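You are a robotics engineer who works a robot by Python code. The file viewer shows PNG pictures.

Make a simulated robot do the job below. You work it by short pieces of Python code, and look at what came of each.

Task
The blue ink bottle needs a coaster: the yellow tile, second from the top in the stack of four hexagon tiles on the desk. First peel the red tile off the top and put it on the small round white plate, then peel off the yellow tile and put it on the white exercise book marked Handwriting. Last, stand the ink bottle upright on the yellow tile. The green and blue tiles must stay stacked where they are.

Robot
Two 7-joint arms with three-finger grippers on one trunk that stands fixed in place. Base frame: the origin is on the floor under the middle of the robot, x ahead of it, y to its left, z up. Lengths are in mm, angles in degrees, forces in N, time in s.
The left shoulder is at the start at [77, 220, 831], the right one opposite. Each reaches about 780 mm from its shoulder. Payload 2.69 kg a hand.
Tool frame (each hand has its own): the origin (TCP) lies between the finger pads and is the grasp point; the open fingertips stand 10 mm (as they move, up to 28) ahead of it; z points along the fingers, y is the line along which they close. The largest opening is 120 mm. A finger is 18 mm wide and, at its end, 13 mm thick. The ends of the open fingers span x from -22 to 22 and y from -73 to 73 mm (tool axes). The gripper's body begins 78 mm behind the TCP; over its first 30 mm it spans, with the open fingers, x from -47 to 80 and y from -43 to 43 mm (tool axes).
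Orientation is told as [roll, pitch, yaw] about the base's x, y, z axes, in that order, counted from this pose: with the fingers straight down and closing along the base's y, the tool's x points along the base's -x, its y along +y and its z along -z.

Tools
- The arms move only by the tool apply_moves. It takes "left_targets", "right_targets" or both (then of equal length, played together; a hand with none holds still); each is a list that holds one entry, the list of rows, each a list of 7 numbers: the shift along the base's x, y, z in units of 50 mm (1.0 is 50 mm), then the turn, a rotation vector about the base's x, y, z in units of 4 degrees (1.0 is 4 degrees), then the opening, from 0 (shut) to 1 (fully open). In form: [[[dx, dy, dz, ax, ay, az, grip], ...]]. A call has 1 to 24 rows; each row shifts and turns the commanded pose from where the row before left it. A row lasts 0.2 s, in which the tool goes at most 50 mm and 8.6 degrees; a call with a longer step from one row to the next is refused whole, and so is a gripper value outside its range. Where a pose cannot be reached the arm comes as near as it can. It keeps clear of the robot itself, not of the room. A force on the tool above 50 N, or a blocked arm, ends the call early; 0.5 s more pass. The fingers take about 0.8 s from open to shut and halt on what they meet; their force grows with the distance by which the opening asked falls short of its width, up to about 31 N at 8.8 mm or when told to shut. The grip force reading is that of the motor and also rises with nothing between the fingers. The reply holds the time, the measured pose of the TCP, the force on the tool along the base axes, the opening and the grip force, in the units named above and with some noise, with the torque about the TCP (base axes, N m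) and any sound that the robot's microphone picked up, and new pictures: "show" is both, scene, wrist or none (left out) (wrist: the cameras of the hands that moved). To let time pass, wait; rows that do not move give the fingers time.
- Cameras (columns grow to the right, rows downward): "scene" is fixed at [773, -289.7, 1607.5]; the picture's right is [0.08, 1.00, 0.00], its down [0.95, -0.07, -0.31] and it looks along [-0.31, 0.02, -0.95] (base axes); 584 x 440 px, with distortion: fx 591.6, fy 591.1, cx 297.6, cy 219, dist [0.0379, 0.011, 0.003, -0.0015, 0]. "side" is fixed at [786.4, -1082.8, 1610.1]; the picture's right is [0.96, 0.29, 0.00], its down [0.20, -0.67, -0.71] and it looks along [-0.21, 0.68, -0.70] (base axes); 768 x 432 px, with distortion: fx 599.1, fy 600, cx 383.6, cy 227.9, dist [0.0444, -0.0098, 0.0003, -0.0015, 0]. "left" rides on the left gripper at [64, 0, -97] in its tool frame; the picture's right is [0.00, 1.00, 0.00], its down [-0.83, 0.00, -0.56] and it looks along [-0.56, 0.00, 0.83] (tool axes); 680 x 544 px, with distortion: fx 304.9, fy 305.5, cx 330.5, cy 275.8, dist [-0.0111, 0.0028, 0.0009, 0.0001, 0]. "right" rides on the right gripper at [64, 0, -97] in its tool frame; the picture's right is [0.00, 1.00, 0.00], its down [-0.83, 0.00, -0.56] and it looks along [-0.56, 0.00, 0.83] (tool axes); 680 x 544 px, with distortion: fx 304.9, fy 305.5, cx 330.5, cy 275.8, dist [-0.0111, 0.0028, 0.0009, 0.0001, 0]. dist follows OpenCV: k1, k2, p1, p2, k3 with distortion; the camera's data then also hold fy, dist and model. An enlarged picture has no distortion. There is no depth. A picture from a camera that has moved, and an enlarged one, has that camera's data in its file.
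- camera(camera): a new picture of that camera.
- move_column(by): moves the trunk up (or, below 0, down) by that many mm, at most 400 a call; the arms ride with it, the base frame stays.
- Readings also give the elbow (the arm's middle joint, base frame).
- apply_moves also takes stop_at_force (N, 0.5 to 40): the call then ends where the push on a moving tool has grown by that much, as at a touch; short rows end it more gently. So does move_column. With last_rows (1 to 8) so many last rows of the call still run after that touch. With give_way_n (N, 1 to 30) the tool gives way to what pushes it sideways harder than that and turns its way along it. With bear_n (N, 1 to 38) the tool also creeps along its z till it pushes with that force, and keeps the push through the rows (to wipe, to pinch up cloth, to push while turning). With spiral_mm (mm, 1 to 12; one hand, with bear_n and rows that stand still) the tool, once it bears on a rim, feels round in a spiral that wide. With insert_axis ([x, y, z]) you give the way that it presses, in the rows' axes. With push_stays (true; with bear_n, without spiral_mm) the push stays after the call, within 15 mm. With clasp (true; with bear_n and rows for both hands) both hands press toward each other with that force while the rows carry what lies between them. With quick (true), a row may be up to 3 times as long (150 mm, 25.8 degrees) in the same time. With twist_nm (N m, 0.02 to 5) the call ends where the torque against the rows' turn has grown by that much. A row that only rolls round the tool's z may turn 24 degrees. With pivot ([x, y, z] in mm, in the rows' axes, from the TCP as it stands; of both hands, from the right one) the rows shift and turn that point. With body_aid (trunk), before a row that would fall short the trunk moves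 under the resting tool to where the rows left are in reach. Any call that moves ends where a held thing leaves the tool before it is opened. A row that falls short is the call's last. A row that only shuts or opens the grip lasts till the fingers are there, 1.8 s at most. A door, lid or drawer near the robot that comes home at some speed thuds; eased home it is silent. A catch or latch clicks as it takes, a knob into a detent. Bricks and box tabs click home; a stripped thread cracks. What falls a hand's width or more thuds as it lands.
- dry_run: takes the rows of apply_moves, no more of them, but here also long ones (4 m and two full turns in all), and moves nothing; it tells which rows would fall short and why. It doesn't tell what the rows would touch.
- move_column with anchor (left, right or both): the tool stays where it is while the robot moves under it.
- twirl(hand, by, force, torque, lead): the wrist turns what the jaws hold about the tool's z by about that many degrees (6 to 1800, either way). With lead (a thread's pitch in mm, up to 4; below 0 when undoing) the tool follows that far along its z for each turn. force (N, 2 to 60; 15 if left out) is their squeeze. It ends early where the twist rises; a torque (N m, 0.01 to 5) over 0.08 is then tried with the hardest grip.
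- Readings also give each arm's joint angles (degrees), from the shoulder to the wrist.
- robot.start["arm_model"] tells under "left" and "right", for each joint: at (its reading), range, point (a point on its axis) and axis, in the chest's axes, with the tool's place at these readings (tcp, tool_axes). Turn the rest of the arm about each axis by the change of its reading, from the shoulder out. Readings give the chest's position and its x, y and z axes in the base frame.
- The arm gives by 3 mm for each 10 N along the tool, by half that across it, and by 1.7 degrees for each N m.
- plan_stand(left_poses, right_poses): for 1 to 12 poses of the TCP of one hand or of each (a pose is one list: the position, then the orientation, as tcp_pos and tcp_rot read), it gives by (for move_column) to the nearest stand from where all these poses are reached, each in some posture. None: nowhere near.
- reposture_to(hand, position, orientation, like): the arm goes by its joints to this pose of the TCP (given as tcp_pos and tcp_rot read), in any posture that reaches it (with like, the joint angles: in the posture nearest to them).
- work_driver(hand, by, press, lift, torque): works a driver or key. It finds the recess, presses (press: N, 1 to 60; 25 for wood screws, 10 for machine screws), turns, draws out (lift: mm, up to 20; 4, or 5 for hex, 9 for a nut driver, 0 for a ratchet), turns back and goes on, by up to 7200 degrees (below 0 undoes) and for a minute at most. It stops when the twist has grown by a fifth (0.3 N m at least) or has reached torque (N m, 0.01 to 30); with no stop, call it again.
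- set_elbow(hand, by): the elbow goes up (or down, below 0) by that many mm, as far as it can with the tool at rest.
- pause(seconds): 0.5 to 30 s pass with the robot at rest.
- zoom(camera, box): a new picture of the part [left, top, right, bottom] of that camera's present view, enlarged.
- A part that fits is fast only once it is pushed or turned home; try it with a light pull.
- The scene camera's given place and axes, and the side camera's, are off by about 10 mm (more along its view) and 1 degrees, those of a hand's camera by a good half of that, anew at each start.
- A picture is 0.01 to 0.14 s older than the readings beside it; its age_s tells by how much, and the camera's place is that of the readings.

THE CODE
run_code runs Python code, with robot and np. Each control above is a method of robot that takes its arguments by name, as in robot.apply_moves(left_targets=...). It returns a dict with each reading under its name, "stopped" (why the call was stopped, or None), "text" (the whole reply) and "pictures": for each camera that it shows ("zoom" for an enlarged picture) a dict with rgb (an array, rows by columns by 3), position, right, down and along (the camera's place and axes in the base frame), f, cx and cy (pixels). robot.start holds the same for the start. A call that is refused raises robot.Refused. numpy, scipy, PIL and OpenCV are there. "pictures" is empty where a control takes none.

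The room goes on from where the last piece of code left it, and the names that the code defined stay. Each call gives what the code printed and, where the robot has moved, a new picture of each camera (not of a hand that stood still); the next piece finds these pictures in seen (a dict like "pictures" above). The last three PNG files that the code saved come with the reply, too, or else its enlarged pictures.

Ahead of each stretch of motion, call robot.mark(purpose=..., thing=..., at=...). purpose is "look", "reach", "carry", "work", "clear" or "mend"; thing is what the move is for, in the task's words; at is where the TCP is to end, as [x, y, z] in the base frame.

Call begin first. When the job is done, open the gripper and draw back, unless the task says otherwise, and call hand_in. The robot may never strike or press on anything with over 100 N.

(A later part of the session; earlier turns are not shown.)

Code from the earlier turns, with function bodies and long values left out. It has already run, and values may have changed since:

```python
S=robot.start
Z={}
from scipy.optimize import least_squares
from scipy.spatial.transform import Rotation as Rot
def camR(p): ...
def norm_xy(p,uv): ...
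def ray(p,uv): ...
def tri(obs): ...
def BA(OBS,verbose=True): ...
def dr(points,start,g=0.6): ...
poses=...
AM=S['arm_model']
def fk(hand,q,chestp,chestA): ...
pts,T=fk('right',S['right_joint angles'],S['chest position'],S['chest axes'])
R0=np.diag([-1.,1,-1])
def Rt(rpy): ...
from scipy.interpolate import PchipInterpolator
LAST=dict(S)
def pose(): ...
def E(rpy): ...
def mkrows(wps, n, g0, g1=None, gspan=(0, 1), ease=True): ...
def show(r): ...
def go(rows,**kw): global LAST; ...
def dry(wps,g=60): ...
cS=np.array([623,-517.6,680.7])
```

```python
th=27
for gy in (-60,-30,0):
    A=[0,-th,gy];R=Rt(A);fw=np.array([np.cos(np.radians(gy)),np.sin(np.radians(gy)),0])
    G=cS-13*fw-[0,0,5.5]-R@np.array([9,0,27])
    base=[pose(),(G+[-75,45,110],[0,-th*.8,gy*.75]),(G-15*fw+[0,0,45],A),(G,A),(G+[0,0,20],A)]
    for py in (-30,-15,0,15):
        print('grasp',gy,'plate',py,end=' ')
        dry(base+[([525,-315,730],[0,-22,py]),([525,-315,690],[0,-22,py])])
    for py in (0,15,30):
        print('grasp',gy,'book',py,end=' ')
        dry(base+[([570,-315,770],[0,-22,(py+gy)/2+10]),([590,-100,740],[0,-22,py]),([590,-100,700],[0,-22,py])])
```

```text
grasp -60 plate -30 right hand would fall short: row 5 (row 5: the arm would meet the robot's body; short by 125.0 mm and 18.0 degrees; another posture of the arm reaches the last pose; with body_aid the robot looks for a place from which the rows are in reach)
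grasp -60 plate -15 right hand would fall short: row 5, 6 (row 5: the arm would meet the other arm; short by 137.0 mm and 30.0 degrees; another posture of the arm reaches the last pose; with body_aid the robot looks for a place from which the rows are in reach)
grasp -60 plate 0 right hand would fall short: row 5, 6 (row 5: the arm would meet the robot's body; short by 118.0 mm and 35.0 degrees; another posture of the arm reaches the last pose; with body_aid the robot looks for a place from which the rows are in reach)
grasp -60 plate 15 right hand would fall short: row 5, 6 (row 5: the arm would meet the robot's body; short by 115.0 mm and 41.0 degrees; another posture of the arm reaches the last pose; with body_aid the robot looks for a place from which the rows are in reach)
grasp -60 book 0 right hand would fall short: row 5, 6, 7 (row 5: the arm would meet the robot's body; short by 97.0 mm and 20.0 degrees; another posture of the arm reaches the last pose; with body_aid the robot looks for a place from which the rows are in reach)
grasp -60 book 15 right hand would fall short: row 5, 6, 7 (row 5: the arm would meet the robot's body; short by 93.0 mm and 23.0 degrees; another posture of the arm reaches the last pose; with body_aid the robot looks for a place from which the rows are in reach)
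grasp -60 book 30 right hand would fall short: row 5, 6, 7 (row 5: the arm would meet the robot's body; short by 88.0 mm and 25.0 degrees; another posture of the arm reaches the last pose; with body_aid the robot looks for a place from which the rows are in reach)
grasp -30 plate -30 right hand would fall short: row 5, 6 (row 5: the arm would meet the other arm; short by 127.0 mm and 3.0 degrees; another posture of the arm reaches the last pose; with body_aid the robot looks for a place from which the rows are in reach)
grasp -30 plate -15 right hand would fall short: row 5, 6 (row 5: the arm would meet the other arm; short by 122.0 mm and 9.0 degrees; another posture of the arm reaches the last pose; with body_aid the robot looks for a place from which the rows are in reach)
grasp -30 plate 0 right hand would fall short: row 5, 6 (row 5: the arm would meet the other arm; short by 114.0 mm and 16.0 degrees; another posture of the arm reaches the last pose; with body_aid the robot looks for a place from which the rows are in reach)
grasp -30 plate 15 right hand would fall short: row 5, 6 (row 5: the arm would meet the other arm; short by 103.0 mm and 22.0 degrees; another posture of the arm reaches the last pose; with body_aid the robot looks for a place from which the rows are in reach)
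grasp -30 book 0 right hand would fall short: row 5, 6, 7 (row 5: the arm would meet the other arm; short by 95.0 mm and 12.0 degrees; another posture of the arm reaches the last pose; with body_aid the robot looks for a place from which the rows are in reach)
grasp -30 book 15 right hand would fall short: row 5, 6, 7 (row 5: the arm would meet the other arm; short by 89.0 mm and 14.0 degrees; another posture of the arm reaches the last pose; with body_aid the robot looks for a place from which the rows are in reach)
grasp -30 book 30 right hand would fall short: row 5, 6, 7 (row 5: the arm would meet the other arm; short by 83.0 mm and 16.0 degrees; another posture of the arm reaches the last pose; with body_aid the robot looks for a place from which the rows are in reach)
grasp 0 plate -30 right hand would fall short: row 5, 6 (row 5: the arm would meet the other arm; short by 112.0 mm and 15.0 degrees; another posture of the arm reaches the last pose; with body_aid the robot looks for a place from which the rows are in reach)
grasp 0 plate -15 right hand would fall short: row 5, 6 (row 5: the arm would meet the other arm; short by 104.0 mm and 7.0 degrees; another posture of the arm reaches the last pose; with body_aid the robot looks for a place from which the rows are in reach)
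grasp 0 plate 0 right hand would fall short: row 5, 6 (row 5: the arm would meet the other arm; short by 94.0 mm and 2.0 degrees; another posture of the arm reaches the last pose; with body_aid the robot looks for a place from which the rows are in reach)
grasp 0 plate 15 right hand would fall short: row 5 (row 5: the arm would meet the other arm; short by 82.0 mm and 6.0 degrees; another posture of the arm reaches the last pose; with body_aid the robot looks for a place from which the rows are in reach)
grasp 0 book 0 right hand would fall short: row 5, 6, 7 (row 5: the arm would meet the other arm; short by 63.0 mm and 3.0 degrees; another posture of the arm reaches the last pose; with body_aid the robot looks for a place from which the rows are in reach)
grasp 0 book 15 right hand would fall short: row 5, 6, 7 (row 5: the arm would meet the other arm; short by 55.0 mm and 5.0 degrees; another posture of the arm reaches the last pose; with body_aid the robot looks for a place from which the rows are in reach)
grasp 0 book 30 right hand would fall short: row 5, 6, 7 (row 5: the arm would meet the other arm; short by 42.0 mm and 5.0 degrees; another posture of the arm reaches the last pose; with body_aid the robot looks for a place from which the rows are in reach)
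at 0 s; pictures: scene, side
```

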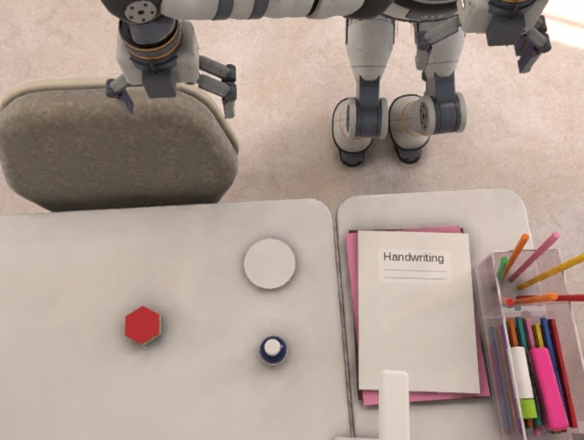

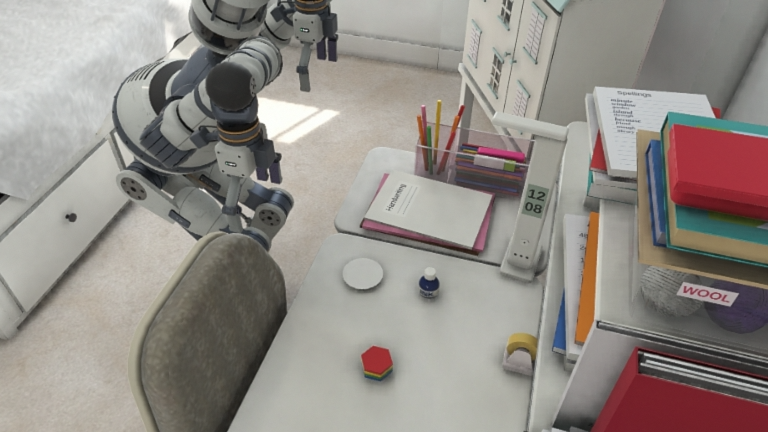

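```python
CP,CA=S['chest position'],S['chest axes']
LIM=np.array(AM['right']['range'],float)
def swivel(pts):
    s,e,w=pts[1],pts[3],pts[5];a=(w-s)/np.linalg.norm(w-s);up=np.array([0,0,1.])-a[2]*a;up/=np.linalg.norm(up);out=np.cross(a,up)
    return np.degrees(np.arctan2((e-s)@out,(e-s)@up))
def err(q,p,rpy):
    pts,T=fk('right',q,CP,CA);return np.r_[(p-pts[7]),200*Rot.from_matrix(Rt(rpy)@T.T).as_rotvec()],pts
def ik_sw(p,rpy,sw,q0):
    def f(q):
        e,pts=err(q,p,rpy);return np.r_[e,swivel(pts)-sw]
    s=least_squares(f,np.clip(q0,LIM[:,0]+.1,LIM[:,1]-.1),bounds=(LIM[:,0],LIM[:,1]));return s.x,s.cost
def step(q,p,rpy):
    q=np.array(q,float)
    for it in range(6):
        e,_=err(q,p,rpy)
        if np.linalg.norm(e)<.2:break
        J=np.array([(e-err(q+np.eye(7)[i]*.01,p,rpy)[0])/.01 for i in range(7)]).T
        dq=J.T@np.linalg.solve(J@J.T+.02*np.eye(6),e)
        bad=(q+dq>LIM[:,1])|(q+dq<LIM[:,0])
        if bad.any():
            J[:,bad]=0;dq=J.T@np.linalg.solve(J@J.T+.02*np.eye(6),e)
        q=np.clip(q+dq,LIM[:,0],LIM[:,1])
    return q
def sim(q,wps,n=10):
    for a,b in zip(wps[:-1],wps[1:]):
        for u in np.linspace(0,1,n+1)[1:]:
            p=np.array(a[0])*(1-u)+np.array(b[0])*u;r=np.array(a[1])*(1-u)+np.array(b[1])*u;q=step(q,p,r)
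        e,pts=err(q,p,r);print(p.round(0),r.round(0),'q',q.round(0),'elb',pts[3].round(0),'wr',pts[5].round(0),'sw',round(swivel(pts)),'err',np.linalg.norm(e).round(1))
    return q
q0=np.array(S['right_joint angles']);print(swivel(fk('right',q0,CP,CA)[0]))
th=27;A=[0,-th,-60];R=Rt(A);fw=np.array([.5,-.866,0]);G=cS-13*fw-[0,0,5.5]-R@np.array([9,0,27])
PRE=G+[-45,35,65]
rest=[(PRE,A),(G-10*fw+[0,0,20],A),(G,A),(G+[0,0,15],A),([570,-410,745],[0,-25,-40]),([525,-315,730],[0,-22,-20]),([525,-315,690],[0,-22,-20]),([525,-315,730],[0,-22,-20]),(G+[0,0,15],A),(G,A),([570,-315,770],[0,-22,-20]),([590,-100,740],[0,-22,10]),([590,-100,700],[0,-22,10]),([650,-318,760],[0,-25,0]),([672,-318,700],[0,-25,0])]
print('no repost');sim(q0,[pose()]+rest[:7])
for sw in (10,25):
    q1,c=ik_sw(PRE,A,sw,np.array([150,30,0,40,0,-50,0.]));print(sw,q1.round(1),c)
    for u in np.linspace(0,1,7):
        pts,T=fk('right',q0*(1-u)+q1*u,CP,CA);print('  ',pts[7].round(0),T[:,2].round(2),pts[3].round(0))
    sim(q1,rest)
```

```text
-70.98731286393519
no repost
[ 569. -468.  768.] [  0. -27. -60.] q [141. -14. -96.  71.  79. -76.   2.] elb [ 357. -174.  901.] wr [ 519. -381.  965.] sw -90 err 0.0
[ 609. -494.  723.] [  0. -27. -60.] q [136.  -5. -94.  54.  81. -72.  11.] elb [ 366. -224.  877.] wr [ 559. -407.  920.] sw -90 err 0.2
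[ 614. -503.  703.] [  0. -27. -60.] q [134.  -3. -93.  51.  82. -70.  12.] elb [ 367. -235.  866.] wr [ 564. -416.  900.] sw -90 err 0.0
[ 614. -503.  718.] [  0. -27. -60.] q [135.  -2. -94.  50.  81. -72.  12.] elb [ 366. -237.  874.] wr [ 564. -416.  915.] sw -91 err 0.0
[ 570. -410.  745.] [  0. -25. -40.] q [ 135.  -23. -101.   83.   94.  -81.  -22.] elb [ 353. -134.  874.] wr [ 499. -350.  945.] sw -96 err 0.1
[ 525. -315.  730.] [  0. -22. -20.] q [ 106.  -23. -140.  102.  122. -115.  -34.] elb [ 342. -122.  754.] wr [ 455. -292.  932.] sw -133 err 12.0
[ 525. -315.  690.] [  0. -22. -20.] q [  98.  -23. -143.  106.  128. -115.  -32.] elb [ 328. -121.  717.] wr [ 449. -287.  893.] sw -137 err 2.9
10 [170.   17.5  -6.9  53.5 -28.1 -64.4  52. ] 325.6724574464311
   [ 370. -422.  910.] [ 0. -0. -1.] [ 289. -185. 1029.]
   [ 372. -448.  862.] [-0.21 -0.01 -0.98] [ 295. -210. 1025.]
   [ 385. -469.  821.] [-0.34 -0.08 -0.94] [ 300. -233. 1020.]
   [ 415. -484.  787.] [-0.36 -0.19 -0.91] [ 302. -254. 1014.]
   [ 461. -490.  763.] [-0.28 -0.29 -0.91] [ 303. -274. 1009.]
   [ 521. -485.  753.] [-0.1  -0.36 -0.93] [ 301. -293. 1003.]
   [ 586. -472.  766.] [ 0.14 -0.38 -0.91] [ 299. -310.  999.]
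[ 609. -494.  723.] [  0. -27. -60.] q [158.   4. -43.  54.  22. -52.  29.] elb [ 337. -259.  959.] wr [ 559. -407.  920.] sw -34 err 0.2
[ 614. -503.  703.] [  0. -27. -60.] q [154.   6. -42.  51.  22. -51.  29.] elb [ 342. -269.  944.] wr [ 564. -416.  900.] sw -34 err 0.0
[ 614. -503.  718.] [  0. -27. -60.] q [155.   6. -43.  49.  22. -53.  29.] elb [ 340. -270.  949.] wr [ 564. -416.  915.] sw -35 err 0.0
[ 570. -410.  745.] [  0. -25. -40.] q [169. -13. -48.  83.  47. -47.  -8.] elb [ 304. -174. 1009.] wr [ 499. -350.  945.] sw -42 err 0.0
[ 525. -315.  730.] [  0. -22. -20.] q [170. -23. -51.  95.  65. -59. -38.] elb [ 293. -126. 1004.] wr [ 472. -316.  935.] sw -50 err 27.0
[ 525. -315.  690.] [  0. -22. -20.] q [170. -23. -44. 101.  68. -48. -42.] elb [ 294. -124. 1002.] wr [ 462. -305.  893.] sw -45 err 17.2
[ 525. -315.  730.] [  0. -22. -20.] q [170. -23. -51.  95.  65. -59. -38.] elb [ 293. -126. 1004.] wr [ 472. -316.  935.] sw -50 err 27.0
[ 614. -503.  718.] [  0. -27. -60.] q [146.  -0. -68.  50.  54. -61.  17.] elb [ 356. -244.  916.] wr [ 564. -416.  915.] sw -63 err 0.1
[ 614. -503.  703.] [  0. -27. -60.] q [145.  -1. -68.  51.  55. -59.  17.] elb [ 358. -242.  910.] wr [ 564. -416.  900.] sw -63 err 0.0
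[ 570. -315.  770.] [  0. -22. -20.] q [170. -23. -51.  83.  58. -61. -26.] elb [ 292. -128. 1006.] wr [ 502. -295.  976.] sw -51 err 9.1
[ 590. -100.  740.] [  0. -22.  10.] q [170. -23. -16.  62.  34. -61. -15.] elb [ 295. -115.  996.] wr [ 561. -115.  949.] sw -28 err 36.2
[ 590. -100.  700.] [  0. -22.  10.] q [170. -23. -12.  71.  33. -49. -17.] elb [ 294. -113.  995.] wr [ 549. -116.  904.] sw -24 err 28.8
[ 650. -318.  760.] [  0. -25.   0.] q [152.  40.  71.  63. -81. -73.  22.] elb [ 298. -387.  922.] wr [ 557. -318.  960.] sw 78 err 0.0
[ 672. -318.  700.] [  0. -25.   0.] q [144.  38.  70.  59. -82. -66.  20.] elb [ 315. -377.  894.] wr [ 579. -318.  900.] sw 76 err 0.1
25 [170.   28.5  16.1  55.5 -55.  -71.2  62.8] 293.81083802787197
   [ 370. -422.  910.] [ 0. -0. -1.] [ 289. -185. 1029.]
   [ 359. -445.  847.] [-0.29  0.04 -0.96] [ 297. -219. 1024.]
   [ 363. -464.  798.] [-0.48 -0.01 -0.88] [ 301. -250. 1017.]
   [ 390. -477.  759.] [-0.52 -0.15 -0.84] [ 302. -278. 1009.]
   [ 442. -482.  734.] [-0.41 -0.28 -0.87] [ 299. -304. 1001.]
   [ 512. -477.  732.] [-0.17 -0.37 -0.91] [ 294. -328.  994.]
   [ 585. -471.  766.] [ 0.15 -0.39 -0.91] [ 285. -352.  988.]
[ 609. -494.  723.] [  0. -27. -60.] q [153.  43.  54.  54. -90. -77.  68.] elb [ 289. -401.  917.] wr [ 559. -407.  920.] sw 66 err 0.1
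[ 614. -503.  703.] [  0. -27. -60.] q [150.  43.  54.  51. -89. -74.  66.] elb [ 295. -400.  906.] wr [ 564. -416.  900.] sw 65 err 0.0
[ 614. -503.  718.] [  0. -27. -60.] q [151.  42.  54.  49. -89. -76.  65.] elb [ 295. -397.  911.] wr [ 564. -416.  915.] sw 66 err 0.0
[ 570. -410.  745.] [  0. -25. -40.] q [164.  52.  55.  83. -91. -79.  66.] elb [ 242. -436.  937.] wr [ 498. -350.  945.] sw 73 err 0.2
[ 525. -315.  730.] [  0. -22. -20.] q [167.  55.  58. 104. -89. -77.  64.] elb [ 229. -446.  937.] wr [ 447. -287.  934.] sw 75 err 0.2
[ 525. -315.  690.] [  0. -22. -20.] q [163.  56.  56. 106. -93. -72.  67.] elb [ 233. -449.  924.] wr [ 447. -287.  894.] sw 73 err 0.0
[ 525. -315.  730.] [  0. -22. -20.] q [167.  55.  58. 104. -89. -77.  64.] elb [ 229. -446.  938.] wr [ 447. -287.  934.] sw 75 err 0.0
[ 614. -503.  718.] [  0. -27. -60.] q [152.  42.  54.  50. -89. -76.  65.] elb [ 295. -397.  912.] wr [ 564. -416.  915.] sw 66 err 0.1
[ 614. -503.  703.] [  0. -27. -60.] q [150.  43.  54.  51. -89. -74.  66.] elb [ 295. -400.  906.] wr [ 564. -416.  900.] sw 65 err 0.0
[ 570. -315.  770.] [  0. -22. -20.] q [165.  47.  61.  87. -83. -79.  55.] elb [ 256. -416.  954.] wr [ 492. -287.  974.] sw 73 err 0.0
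[ 590. -100.  740.] [  0. -22.  10.] q [155.  24.  69.  82. -79. -70.  46.] elb [ 326. -313.  953.] wr [ 509. -114.  944.] sw 67 err 0.0
[ 590. -100.  700.] [  0. -22.  10.] q [152.  24.  67.  85. -83. -65.  49.] elb [ 332. -316.  937.] wr [ 509. -114.  904.] sw 66 err 0.0
[ 650. -318.  760.] [  0. -25.   0.] q [154.  40.  67.  63. -78. -71.  21.] elb [ 297. -385.  929.] wr [ 557. -318.  960.] sw 75 err 0.0
[ 672. -318.  700.] [  0. -25.   0.] q [146.  37.  66.  59. -79. -64.  20.] elb [ 315. -375.  901.] wr [ 579. -318.  900.] sw 72 err 0.1
at 0 s; pictures: none, as the robot has not moved
```

```python
import time
t0=time.time()
for z in (500,610,700,780,860,940):
    lo,hi=500,700;best=None
    for i in range(7):
        m=(lo+hi)/2
        r=robot.plan_stand(right_poses=[[m,-220,z,0,0,0]])
        if r['by'] is None: hi=m
        else: lo=m;best=r['by']
    print(z,lo,best,[ (x,robot.plan_stand(right_poses=[[x,-220,z,0,0,0]])['by']) for x in (round(lo-5),round(lo-12),round(lo-25))],round(time.time()-t0))
```

```text
500 640.625 -100.0 [(636, -100.0), (629, -100.0), (616, -100.0)] 1
610 629.6875 -100.0 [(625, -100.0), (618, -100.0), (605, -100.0)] 3
700 603.125 0.0 [(598, 0.0), (591, 0.0), (578, 0.0)] 4
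780 589.0625 100.0 [(584, 100.0), (577, 100.0), (564, 100.0)] 6
860 571.875 100.0 [(567, 100.0), (560, 100.0), (547, 100.0)] 10
940 550.0 200.0 [(545, 200.0), (538, 200.0), (525, 200.0)] 11
at 0 s; pictures: scene, side
```

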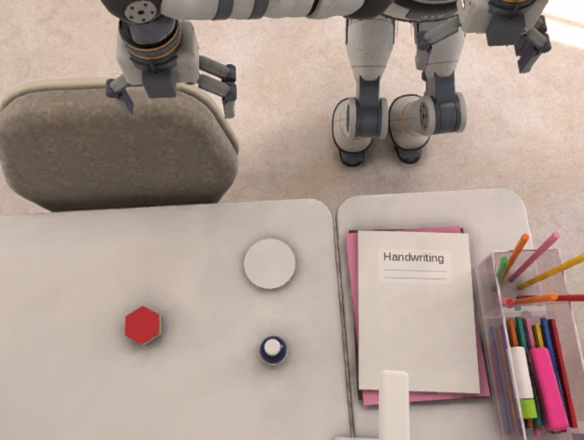

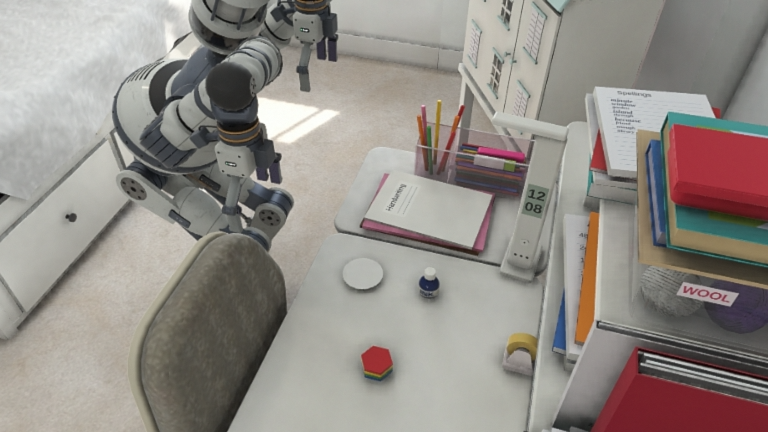

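```python
for pitch in (22,28):
    a=np.radians(pitch);CA=[[np.cos(a),0,-np.sin(a)],[0,1,0],[np.sin(a),0,np.cos(a)]];CP=np.array([60,0.7,931])-20*np.array(CA[0])
    for dz in (0,100):
        qs,c=ik_sw(pose()[0]+[0,0,dz],[0,0,0],-71,q0)
        q1,c1=ik_sw(PRE,A,35,np.array([150,30,30,50,-50,-50,50.]));print(pitch,dz,qs.round(0),round(c,2),q1.round(0),round(c1,2))
        for u in np.linspace(0,1,7):
            pts,T=fk('right',qs*(1-u)+q1*u,CP,CA);print('  ',pts[7].round(0),T[:,2].round(2),pts[3].round(0))
    sim(q1,rest)
CP,CA=S['chest position'],S['chest axes']
```

```text
22 0 [146. -16. -88.  95.  57. -95. -80.] 0.0 [151.  35.  17.  71. -69. -55.  79.] 0.0
   [ 370. -423.  909.] [ 0.  0. -1.] [ 299. -165. 1091.]
   [ 323. -440.  845.] [-0.36  0.07 -0.93] [ 305. -206. 1090.]
   [ 303. -458.  800.] [-0.59  0.01 -0.81] [ 307. -245. 1086.]
   [ 320. -476.  761.] [-0.63 -0.15 -0.76] [ 303. -282. 1081.]
   [ 378. -484.  729.] [-0.48 -0.31 -0.82] [ 295. -316. 1076.]
   [ 469. -478.  724.] [-0.17 -0.4  -0.9 ] [ 284. -348. 1070.]
   [ 569. -468.  768.] [ 0.23 -0.39 -0.89] [ 268. -378. 1063.]
22 100 [ 154.  -11.  -93.   76.   51. -109.  -73.] 0.0 [151.  35.  17.  71. -69. -55.  79.] 0.0
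   [ 370. -423. 1009.] [ 0.  0. -1.] [ 276. -191. 1127.]
   [ 341. -460.  932.] [-0.32  0.03 -0.95] [ 284. -229. 1119.]
   [ 327. -487.  870.] [-0.53 -0.03 -0.85] [ 289. -264. 1108.]
   [ 341. -508.  816.] [-0.58 -0.18 -0.79] [ 289. -296. 1096.]
   [ 392. -514.  769.] [-0.45 -0.34 -0.82] [ 286. -325. 1084.]
   [ 473. -499.  746.] [-0.16 -0.42 -0.89] [ 279. -352. 1073.]
   [ 569. -468.  768.] [ 0.23 -0.39 -0.89] [ 268. -378. 1063.]
[ 609. -494.  723.] [  0. -27. -60.] q [133.  32.  24.  49. -64. -55.  67.] elb [ 305. -365.  999.] wr [ 559. -407.  920.] sw 34 err 0.0
[ 614. -503.  703.] [  0. -27. -60.] q [128.  32.  26.  43. -62. -54.  65.] elb [ 311. -362.  978.] wr [ 564. -416.  900.] sw 33 err 0.0
[ 614. -503.  718.] [  0. -27. -60.] q [130.  32.  25.  43. -62. -55.  64.] elb [ 309. -362.  986.] wr [ 564. -416.  915.] sw 34 err 0.0
[ 570. -410.  745.] [  0. -25. -40.] q [153.  36.  19.  83. -74. -47.  70.] elb [ 260. -384. 1067.] wr [ 498. -350.  945.] sw 38 err 0.1
[ 525. -315.  730.] [  0. -22. -20.] q [158.  36.  20. 103. -81. -41.  70.] elb [ 246. -381. 1088.] wr [ 447. -287.  934.] sw 39 err 0.1
[ 525. -315.  690.] [  0. -22. -20.] q [153.  34.  19. 103. -86. -35.  76.] elb [ 264. -375. 1072.] wr [ 447. -287.  894.] sw 36 err 0.0
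[ 525. -315.  730.] [  0. -22. -20.] q [158.  36.  20. 103. -81. -40.  70.] elb [ 246. -381. 1088.] wr [ 447. -287.  934.] sw 39 err 0.0
[ 614. -503.  718.] [  0. -27. -60.] q [130.  32.  25.  43. -62. -55.  64.] elb [ 309. -362.  986.] wr [ 564. -416.  915.] sw 34 err 0.1
[ 614. -503.  703.] [  0. -27. -60.] q [128.  32.  25.  43. -62. -54.  64.] elb [ 311. -362.  978.] wr [ 564. -416.  900.] sw 33 err 0.0
[ 570. -315.  770.] [  0. -22. -20.] q [155.  34.  27.  89. -70. -48.  57.] elb [ 259. -371. 1083.] wr [ 492. -287.  974.] sw 43 err 0.0
[ 590. -100.  740.] [  0. -22.  10.] q [142.  14.  43.  82. -68. -45.  45.] elb [ 319. -271. 1057.] wr [ 509. -114.  944.] sw 43 err 0.0
[ 590. -100.  700.] [  0. -22.  10.] q [138.  12.  40.  81. -71. -40.  49.] elb [ 328. -265. 1038.] wr [ 509. -114.  904.] sw 41 err 0.0
[ 650. -318.  760.] [  0. -25.   0.] q [138.  33.  42.  63. -63. -49.  19.] elb [ 298. -364. 1021.] wr [ 557. -318.  960.] sw 52 err 0.0
[ 672. -318.  700.] [  0. -25.   0.] q [126.  29.  45.  52. -61. -46.  14.] elb [ 321. -344.  976.] wr [ 579. -318.  900.] sw 50 err 0.1
28 0 [152. -16. -88.  95.  57. -95. -80.] 0.0 [157.  35.  17.  71. -69. -55.  79.] 0.0
   [ 370. -423.  909.] [ 0.  0. -1.] [ 299. -165. 1091.]
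   [ 323. -440.  845.] [-0.36  0.07 -0.93] [ 305. -206. 1090.]
   [ 303. -458.  800.] [-0.59  0.01 -0.81] [ 307. -245. 1086.]
   [ 320. -476.  761.] [-0.63 -0.15 -0.76] [ 303. -282. 1081.]
   [ 378. -484.  729.] [-0.48 -0.31 -0.82] [ 295. -316. 1076.]
   [ 469. -478.  724.] [-0.17 -0.4  -0.9 ] [ 284. -348. 1070.]
   [ 569. -468.  768.] [ 0.23 -0.39 -0.89] [ 268. -378. 1063.]
28 100 [ 160.  -11.  -93.   76.   51. -109.  -73.] 0.0 [157.  35.  17.  71. -69. -55.  79.] 0.0
   [ 370. -423. 1009.] [ 0.  0. -1.] [ 276. -191. 1127.]
   [ 341. -460.  932.] [-0.32  0.03 -0.95] [ 284. -229. 1119.]
   [ 327. -487.  870.] [-0.53 -0.03 -0.85] [ 289. -264. 1108.]
   [ 341. -508.  816.] [-0.58 -0.18 -0.79] [ 289. -296. 1096.]
   [ 392. -514.  769.] [-0.45 -0.34 -0.82] [ 286. -325. 1084.]
   [ 473. -499.  746.] [-0.16 -0.42 -0.89] [ 279. -352. 1073.]
   [ 569. -468.  768.] [ 0.23 -0.39 -0.89] [ 268. -378. 1063.]
[ 609. -494.  723.] [  0. -27. -60.] q [139.  32.  24.  49. -64. -55.  67.] elb [ 305. -365.  999.] wr [ 559. -407.  920.] sw 34 err 0.0
[ 614. -503.  703.] [  0. -27. -60.] q [134.  32.  26.  43. -62. -54.  65.] elb [ 311. -362.  978.] wr [ 564. -416.  900.] sw 33 err 0.0
[ 614. -503.  718.] [  0. -27. -60.] q [136.  32.  25.  43. -62. -55.  64.] elb [ 309. -362.  986.] wr [ 564. -416.  915.] sw 34 err 0.0
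[ 570. -410.  745.] [  0. -25. -40.] q [159.  36.  19.  83. -74. -47.  70.] elb [ 260. -384. 1067.] wr [ 498. -350.  945.] sw 38 err 0.1
[ 525. -315.  730.] [  0. -22. -20.] q [164.  36.  20. 103. -81. -41.  70.] elb [ 246. -381. 1088.] wr [ 447. -287.  934.] sw 39 err 0.1
[ 525. -315.  690.] [  0. -22. -20.] q [159.  34.  19. 103. -86. -35.  76.] elb [ 264. -375. 1072.] wr [ 447. -287.  894.] sw 36 err 0.0
[ 525. -315.  730.] [  0. -22. -20.] q [164.  36.  20. 103. -81. -40.  70.] elb [ 246. -381. 1088.] wr [ 447. -287.  934.] sw 39 err 0.0
[ 614. -503.  718.] [  0. -27. -60.] q [136.  32.  25.  43. -62. -55.  64.] elb [ 309. -362.  986.] wr [ 564. -416.  915.] sw 34 err 0.1
[ 614. -503.  703.] [  0. -27. -60.] q [134.  32.  25.  43. -62. -54.  64.] elb [ 311. -362.  978.] wr [ 564. -416.  900.] sw 33 err 0.0
[ 570. -315.  770.] [  0. -22. -20.] q [161.  34.  27.  89. -70. -48.  57.] elb [ 259. -371. 1083.] wr [ 492. -287.  974.] sw 43 err 0.0
[ 590. -100.  740.] [  0. -22.  10.] q [148.  14.  43.  82. -68. -45.  45.] elb [ 319. -271. 1057.] wr [ 509. -114.  944.] sw 43 err 0.0
[ 590. -100.  700.] [  0. -22.  10.] q [144.  12.  40.  81. -71. -40.  49.] elb [ 328. -265. 1038.] wr [ 509. -114.  904.] sw 41 err 0.0
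[ 650. -318.  760.] [  0. -25.   0.] q [144.  33.  42.  63. -63. -49.  19.] elb [ 298. -364. 1021.] wr [ 557. -318.  960.] sw 52 err 0.0
[ 672. -318.  700.] [  0. -25.   0.] q [132.  29.  45.  52. -61. -46.  14.] elb [ 321. -344.  976.] wr [ 579. -318.  900.] sw 50 err 0.1
at 0 s; pictures: none, as the robot has not moved
```

```python
robot.mark(purpose='reach',thing='red tile',at=[float(x) for x in G])
r=robot.move_column(by=100,anchor='both');LAST=r;print(r['text'])
CP,CA=r['chest position'],r['chest axes']
pts,T=fk('right',r['right_joint angles'],CP,CA);print(pts.round(0),swivel(pts))
dry([pose()]+rest)
```

```text
t: 2.2
left_tcp_pos: [342.1, -36.4, 936.0]
left_tcp_rot: [0.0, 0.0, 0.1]
left_contact_force: [0.1, -0.6, 0.0]
left_ft_torque: [0.03, -0.02, 0.02]
left_opening: 119.8
left_finger_force: 0.0
left_joint angles: [155.4, 6.1, 96.3, 86.9, -55.7, -100.4, 86.0]
left_elbow: [299.1, 221.7, 1093.6]
right_tcp_pos: [371.2, -423.3, 909.6]
right_tcp_rot: [0.0, -0.1, 0.0]
right_contact_force: [0.3, 0.4, -0.1]
right_ft_torque: [0.02, 0.02, -0.04]
right_opening: 119.9
right_finger_force: 0.0
right_joint angles: [156.4, -16.2, -87.5, 94.2, 55.5, -95.0, -78.7]
right_elbow: [297.2, -165.0, 1088.9]
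trunk travel left (down, up): [-299.0, 139.0]
chest position: [44.0, 0.7, 935.0]
chest axes: [[0.8585, 0.0, -0.5128], [0.0, 1.0, 0.0], [0.5128, 0.0, 0.8585]]
[[  61. -154.  925.]
 [  61. -220.  925.]
 [ 129. -195.  974.]
 [ 296. -165. 1091.]
 [ 335. -244. 1114.]
 [ 371. -422. 1130.]
 [ 371. -422. 1075.]
 [ 371. -422.  909.]] -69.62462026541057
every row is in reach
at 2 s; pictures: scene, side
```

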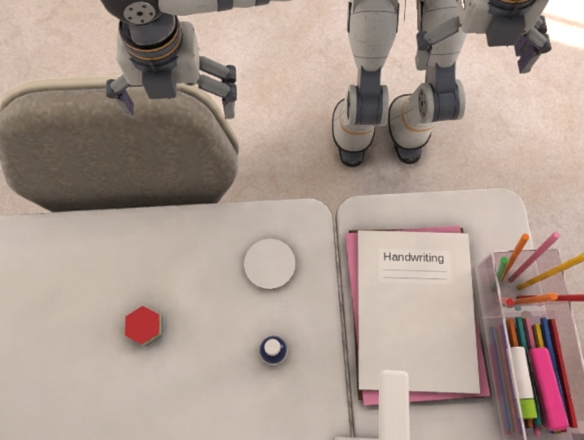

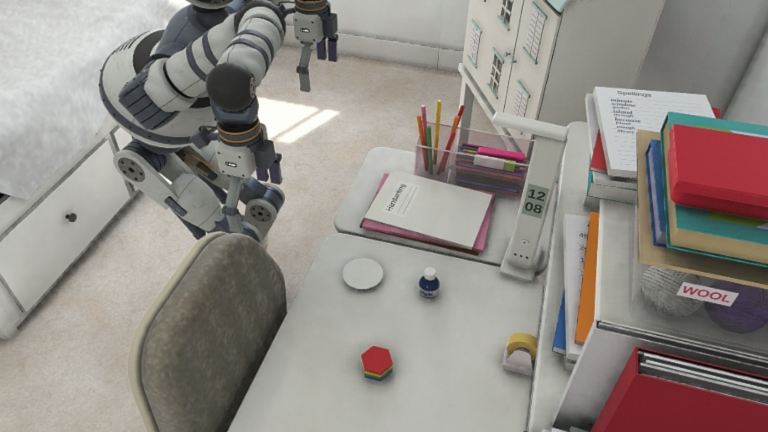

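```python
for th in (22,24,25,26,27,28):
  for extra in (0,8):
    A=[0,-th,-60];R=Rt(A);G=cS-13*fw-[0,0,5.5]-R@np.array([9,0,27])+extra*np.array([.88,-.47,0]);PRE=G+[-30,30,55]
    print(th,extra,end=' ')
    dry([pose(),([480,-445,865],[0,-th*.5,-30]),(PRE,A),(G+[0,0,15],A),(G-[0,0,7],A),(G+[0,0,20],A),([570,-410,745],[0,-25,-40]),([525,-315,730],[0,-20,-20]),([525,-315,690],[0,-20,-20])])
```

```text
22 0 right hand would fall short: row 6, 7, 8 (row 6: the arm would meet the other arm; short by 29.0 mm and 5.0 degrees; another posture of the arm reaches the last pose; with body_aid the robot looks for a place from which the rows are in reach)
22 8 right hand would fall short: row 6, 7, 8 (row 6: the arm would meet the other arm; short by 28.0 mm and 5.0 degrees; another posture of the arm reaches the last pose; with body_aid the robot looks for a place from which the rows are in reach)
24 0 right hand would fall short: row 6, 7, 8 (row 6: the arm would meet the other arm; short by 30.0 mm and 6.0 degrees; another posture of the arm reaches the last pose; with body_aid the robot looks for a place from which the rows are in reach)
24 8 right hand would fall short: row 6, 7, 8 (row 6: the arm would meet the other arm; short by 30.0 mm and 5.0 degrees; another posture of the arm reaches the last pose; with body_aid the robot looks for a place from which the rows are in reach)
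25 0 right hand would fall short: row 6, 7, 8 (row 6: the arm would meet the other arm; short by 31.0 mm and 6.0 degrees; another posture of the arm reaches the last pose; with body_aid the robot looks for a place from which the rows are in reach)
25 8 right hand would fall short: row 6, 7, 8 (row 6: the arm would meet the other arm; short by 30.0 mm and 5.0 degrees; another posture of the arm reaches the last pose; with body_aid the robot looks for a place from which the rows are in reach)
26 0 right hand would fall short: row 6, 7, 8 (row 6: the arm would meet the other arm; short by 33.0 mm and 6.0 degrees; another posture of the arm reaches the last pose; with body_aid the robot looks for a place from which the rows are in reach)
26 8 right hand would fall short: row 6, 7, 8 (row 6: the arm would meet the other arm; short by 31.0 mm and 6.0 degrees; another posture of the arm reaches the last pose; with body_aid the robot looks for a place from which the rows are in reach)
27 0 right hand would fall short: row 6, 7, 8 (row 6: the arm would meet the other arm; short by 34.0 mm and 6.0 degrees; another posture of the arm reaches the last pose; with body_aid the robot looks for a place from which the rows are in reach)
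27 8 right hand would fall short: row 6, 7, 8 (row 6: the arm would meet the other arm; short by 33.0 mm and 6.0 degrees; another posture of the arm reaches the last pose; with body_aid the robot looks for a place from which the rows are in reach)
28 0 right hand would fall short: row 6, 7, 8 (row 6: the arm would meet the other arm; short by 35.0 mm and 7.0 degrees; another posture of the arm reaches the last pose; with body_aid the robot looks for a place from which the rows are in reach)
28 8 right hand would fall short: row 6, 7, 8 (row 6: the arm would meet the other arm; short by 34.0 mm and 6.0 degrees; another posture of the arm reaches the last pose; with body_aid the robot looks for a place from which the rows are in reach)
at 2 s; pictures: scene, side
```

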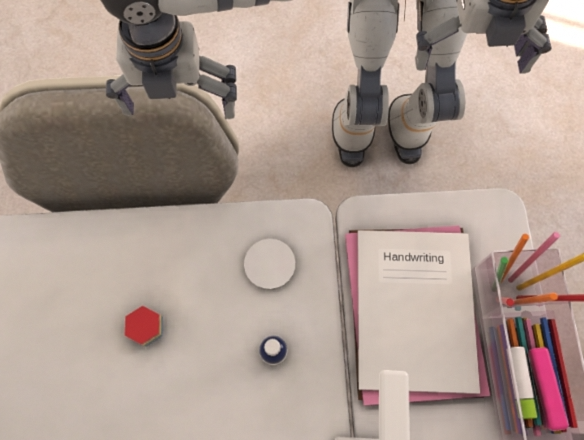

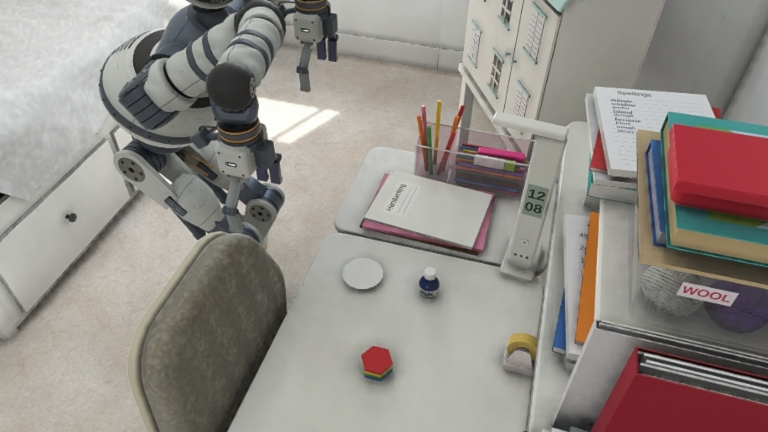

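```python
def longrows(wps,g=60):
    return [[float(x) for x in np.r_[(np.array(b[0])-np.array(a[0]))/50,np.degrees((E(b[1])*E(a[1]).inv()).as_rotvec())/4,g/120]] for a,b in zip(wps[:-1],wps[1:])]
for gy in (-60,-30):
  f_=np.array([np.cos(np.radians(gy)),np.sin(np.radians(gy)),0])
  for th in (12,14,16,18,20,22):
    A=[0,-th,gy];R=Rt(A);G=cS-(13 if gy==-60 else 8)*f_-[0,0,5.5]-R@np.array([9,0,27]);PRE=G+[-30,30,55]
    print(gy,th,'dist',np.linalg.norm(G-220.4*R[:,2]-[61,-220,925]).round(1),end=' ')
    dry([pose(),(PRE,A),(G+[0,0,15],A),(G,A),(G-[0,0,7],A)])
th=24;A=[0,-th,-60];R=Rt(A);G=cS-13*fw-[0,0,5.5]-R@np.array([9,0,27])
for off in ([-45,35,65],[-30,30,55],[-60,45,80]):
  PRE=G+off
  for mid in (None,([480,-445,865],[0,-12,-30]),([480,-445,865],[0,-18,-15])):
    w=[pose()]+([mid] if mid else [])+[(PRE,A)]
    rows=mkrows(w,14,120,66)+longrows([(PRE,A),(G+[0,0,15],A),(G,A),(G+[0,0,20],A),([570,-410,745],[0,-25,-40]),([525,-315,730],[0,-20,-20]),([525,-315,690],[0,-20,-20])])
    print(off,mid,robot.dry_run(right_targets=[rows])['text'][:120])
print([np.linalg.norm(np.subtract(*fk('right',[130,30,25,j,-60,-50,60],CP,CA)[0][[5,1]])).round(1) for j in (2,10,20,30,40)])
```

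```text
-60 12 dist 589.6 right hand would fall short: row 2, 3, 4 (row 2: the arm is stretched; short by 40.0 mm and 0.0 degrees; no clear posture reaches the last pose from here; it does with the tool turned by [-8.0, -29.0, 4.0] degrees about the base axes; with body_aid the robot looks for a place from which the rows are in reach)
-60 14 dist 582.7 right hand would fall short: row 2, 3, 4 (row 2: the arm is stretched; short by 29.0 mm and 0.0 degrees; no clear posture reaches the last pose from here; it does with the tool turned by [-8.0, -28.0, 5.0] degrees about the base axes; with body_aid the robot looks for a place from which the rows are in reach)
-60 16 dist 575.8 right hand would fall short: row 2, 3, 4 (row 2: the arm is stretched; short by 18.0 mm and 0.0 degrees; the last pose is in reach with the trunk moved by -150.0 mm; with body_aid the robot looks for a place from which the rows are in reach)
-60 18 dist 569.2 right hand would fall short: row 2, 3, 4 (row 2: the arm is stretched; short by 8.0 mm and 0.0 degrees; the last pose is in reach with the trunk moved by -50.0 mm; with body_aid the robot looks for a place from which the rows are in reach)
-60 20 dist 562.6 every row is in reach
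-60 22 dist 556.1 every row is in reach
-30 12 dist 585.4 right hand would fall short: row 2, 3, 4 (row 2: the arm is stretched; short by 31.0 mm and 0.0 degrees; no clear posture reaches the last pose from here; it does with the tool turned by [7.0, -29.0, 4.0] degrees about the base axes; with body_aid the robot looks for a place from which the rows are in reach)
-30 14 dist 576.9 right hand would fall short: row 2, 3, 4 (row 2: the arm is stretched; short by 19.0 mm and 0.0 degrees; no clear posture reaches the last pose from here; it does with the tool turned by [7.0, -29.0, 5.0] degrees about the base axes; with body_aid the robot looks for a place from which the rows are in reach)
-30 16 dist 568.5 right hand would fall short: row 2, 3, 4 (row 2: the arm is stretched; short by 7.0 mm and 0.0 degrees; the last pose is in reach with the trunk moved by -50.0 mm; with body_aid the robot looks for a place from which the rows are in reach)
-30 18 dist 560.2 every row is in reach
-30 20 dist 552.0 every row is in reach
-30 22 dist 543.9 every row is in reach
[-45, 35, 65] None every row is in reach
[-45, 35, 65] ([480, -445, 865], [0, -12, -30]) every row is in reach
[-45, 35, 65] ([480, -445, 865], [0, -18, -15]) every row is in reach
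[-30, 30, 55] None every row is in reach
[-30, 30, 55] ([480, -445, 865], [0, -12, -30]) every row is in reach
[-30, 30, 55] ([480, -445, 865], [0, -18, -15]) every row is in reach
[-60, 45, 80] None every row is in reach
[-60, 45, 80] ([480, -445, 865], [0, -12, -30]) right hand would fall short: row 18, 19, 20 (row 18: the arm would meet the other arm; short by 32.0 mm and 6.0 degrees;
[-60, 45, 80] ([480, -445, 865], [0, -18, -15]) every row is in reach
[np.float64(560.8), np.float64(562.7), np.float64(561.3), np.float64(555.5), np.float64(545.6)]
at 2 s; pictures: scene, side
```

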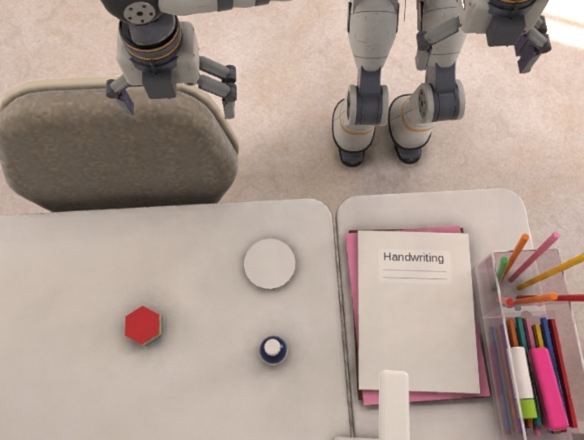

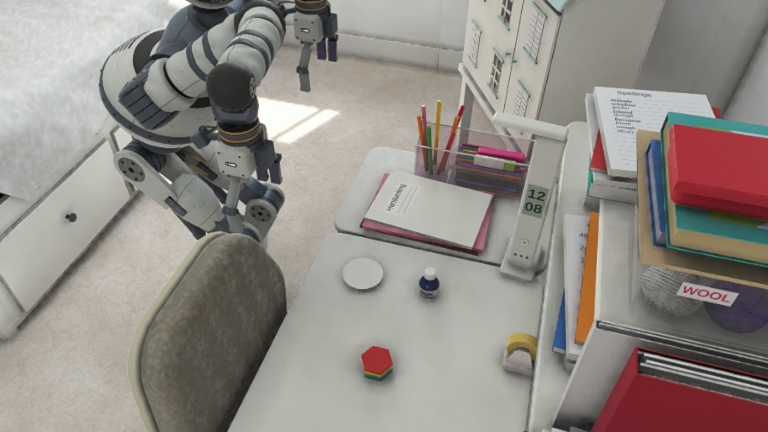

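```python
th=23.5;A=[0,-th,-60];R=Rt(A);G=cS-13*fw-[0,0,5.5]-R@np.array([9,0,27]);PRE=G+[-22,22,45]
rows=mkrows([pose(),(PRE,A)],14,120,64,gspan=(0,.7))
t=robot.dry_run(right_targets=[rows+longrows([(PRE,A),(G+[0,0,15],A),(G,A),(G+[0,0,20],A),([570,-410,745],[0,-22,-40]),([525,-315,730],[0,-20,-20]),([525,-315,690],[0,-20,-20])])])['text'];print(t)
robot.mark(purpose='reach',thing='red tile',at=[float(x) for x in G])
r=go(rows,show='none')
Z['right_p1']=robot.camera(camera='right')['pictures']['right']
```

```text
every row is in reach
stopped None
t 5.4
right_tcp_pos [591.4, -480.0, 748.9]
right_tcp_rot [0.3, -23.6, -60.1]
right_contact_force [0.8, -1.4, 0.9]
right_ft_torque [0.04, 0.0, 0.01]
right_opening 63.8
right_finger_force 0.1
right_joint angles [126.1, -5.9, -85.2, 55.8, 78.8, -66.3, 11.5]
right_elbow [352.7, -220.4, 949.4]
chest position [42.3, -0.7, 937.2]
right joints allow a turn about the tool's z of [160.0, -190.0]
at 5 s; pictures: scene, right, side
```

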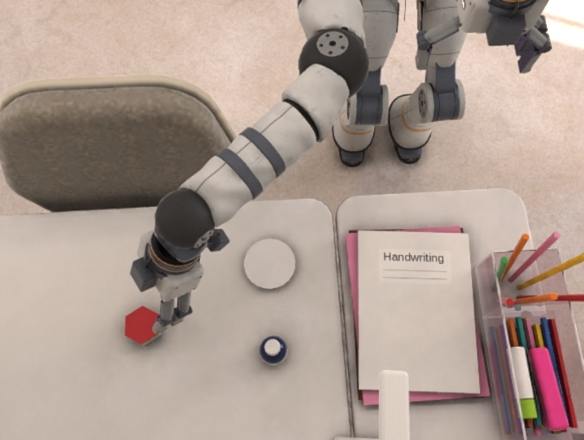

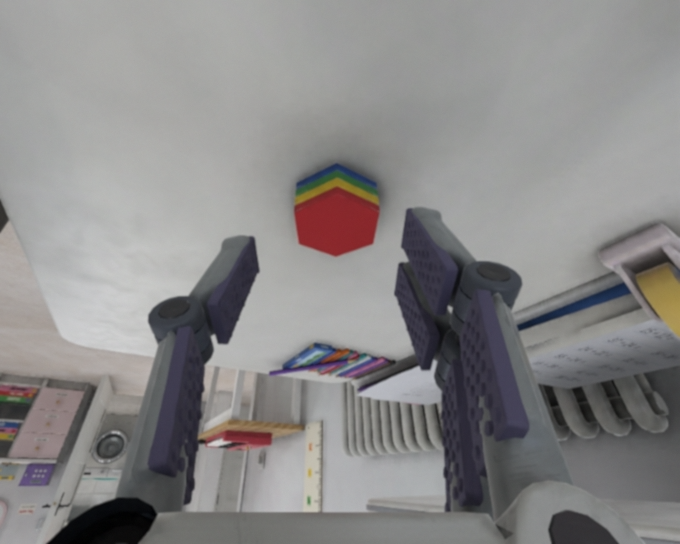

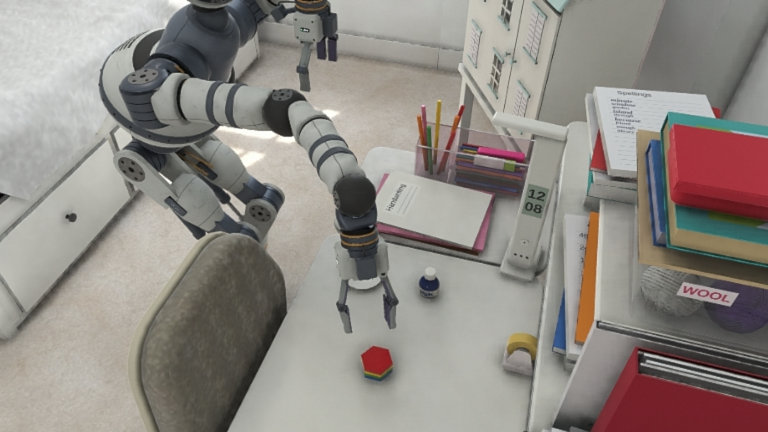

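```python
RD={'p1':LAST}
Z['right_s1']=robot.zoom(camera='right',box=[272,158,402,262])['pictures']['zoom']
Z['right_f1']=robot.zoom(camera='right',box=[225,165,445,341])['pictures']['zoom']
Z['side_f1']=robot.zoom(camera='side',box=[300,295,450,390])['pictures']['zoom']
for k in ('right_s1','right_f1','side_f1'):print(k,{a:(b if a!='rgb' else b.shape) for a,b in Z[k].items()})
```

```text
right_s1 {'position': array([ 543.8, -396.9,  813.3]), 'right': array([ 0.8655,  0.5009, -0.0012]), 'down': array([ 0.2716, -0.4672,  0.8414]), 'along': array([ 0.4209, -0.7286, -0.5403]), 'f': 1590.1, 'cx': 305.9, 'cy': 616.0, 'age_s': 0.024, 'rgb': (545, 680, 3)}
right_f1 {'position': array([ 543.8, -396.9,  813.3]), 'right': array([ 0.8655,  0.5009, -0.0012]), 'down': array([ 0.2716, -0.4672,  0.8414]), 'along': array([ 0.4209, -0.7286, -0.5403]), 'f': 938.8, 'cx': 326.0, 'cy': 343.3, 'age_s': 0.024, 'rgb': (545, 680, 3)}
side_f1 {'position': array([  786.4, -1082.8,  1610.1]), 'right': array([0.957, 0.29 , 0.   ]), 'down': array([ 0.2035, -0.6716, -0.7124]), 'along': array([-0.2066,  0.6818, -0.7017]), 'f': 2760.2, 'cx': 423.3, 'cy': -308.2, 'age_s': 0.049, 'rgb': (435, 768, 3)}
at 5 s; pictures: 207_zoom.png, 208_zoom.png, 209_zoom.png
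```

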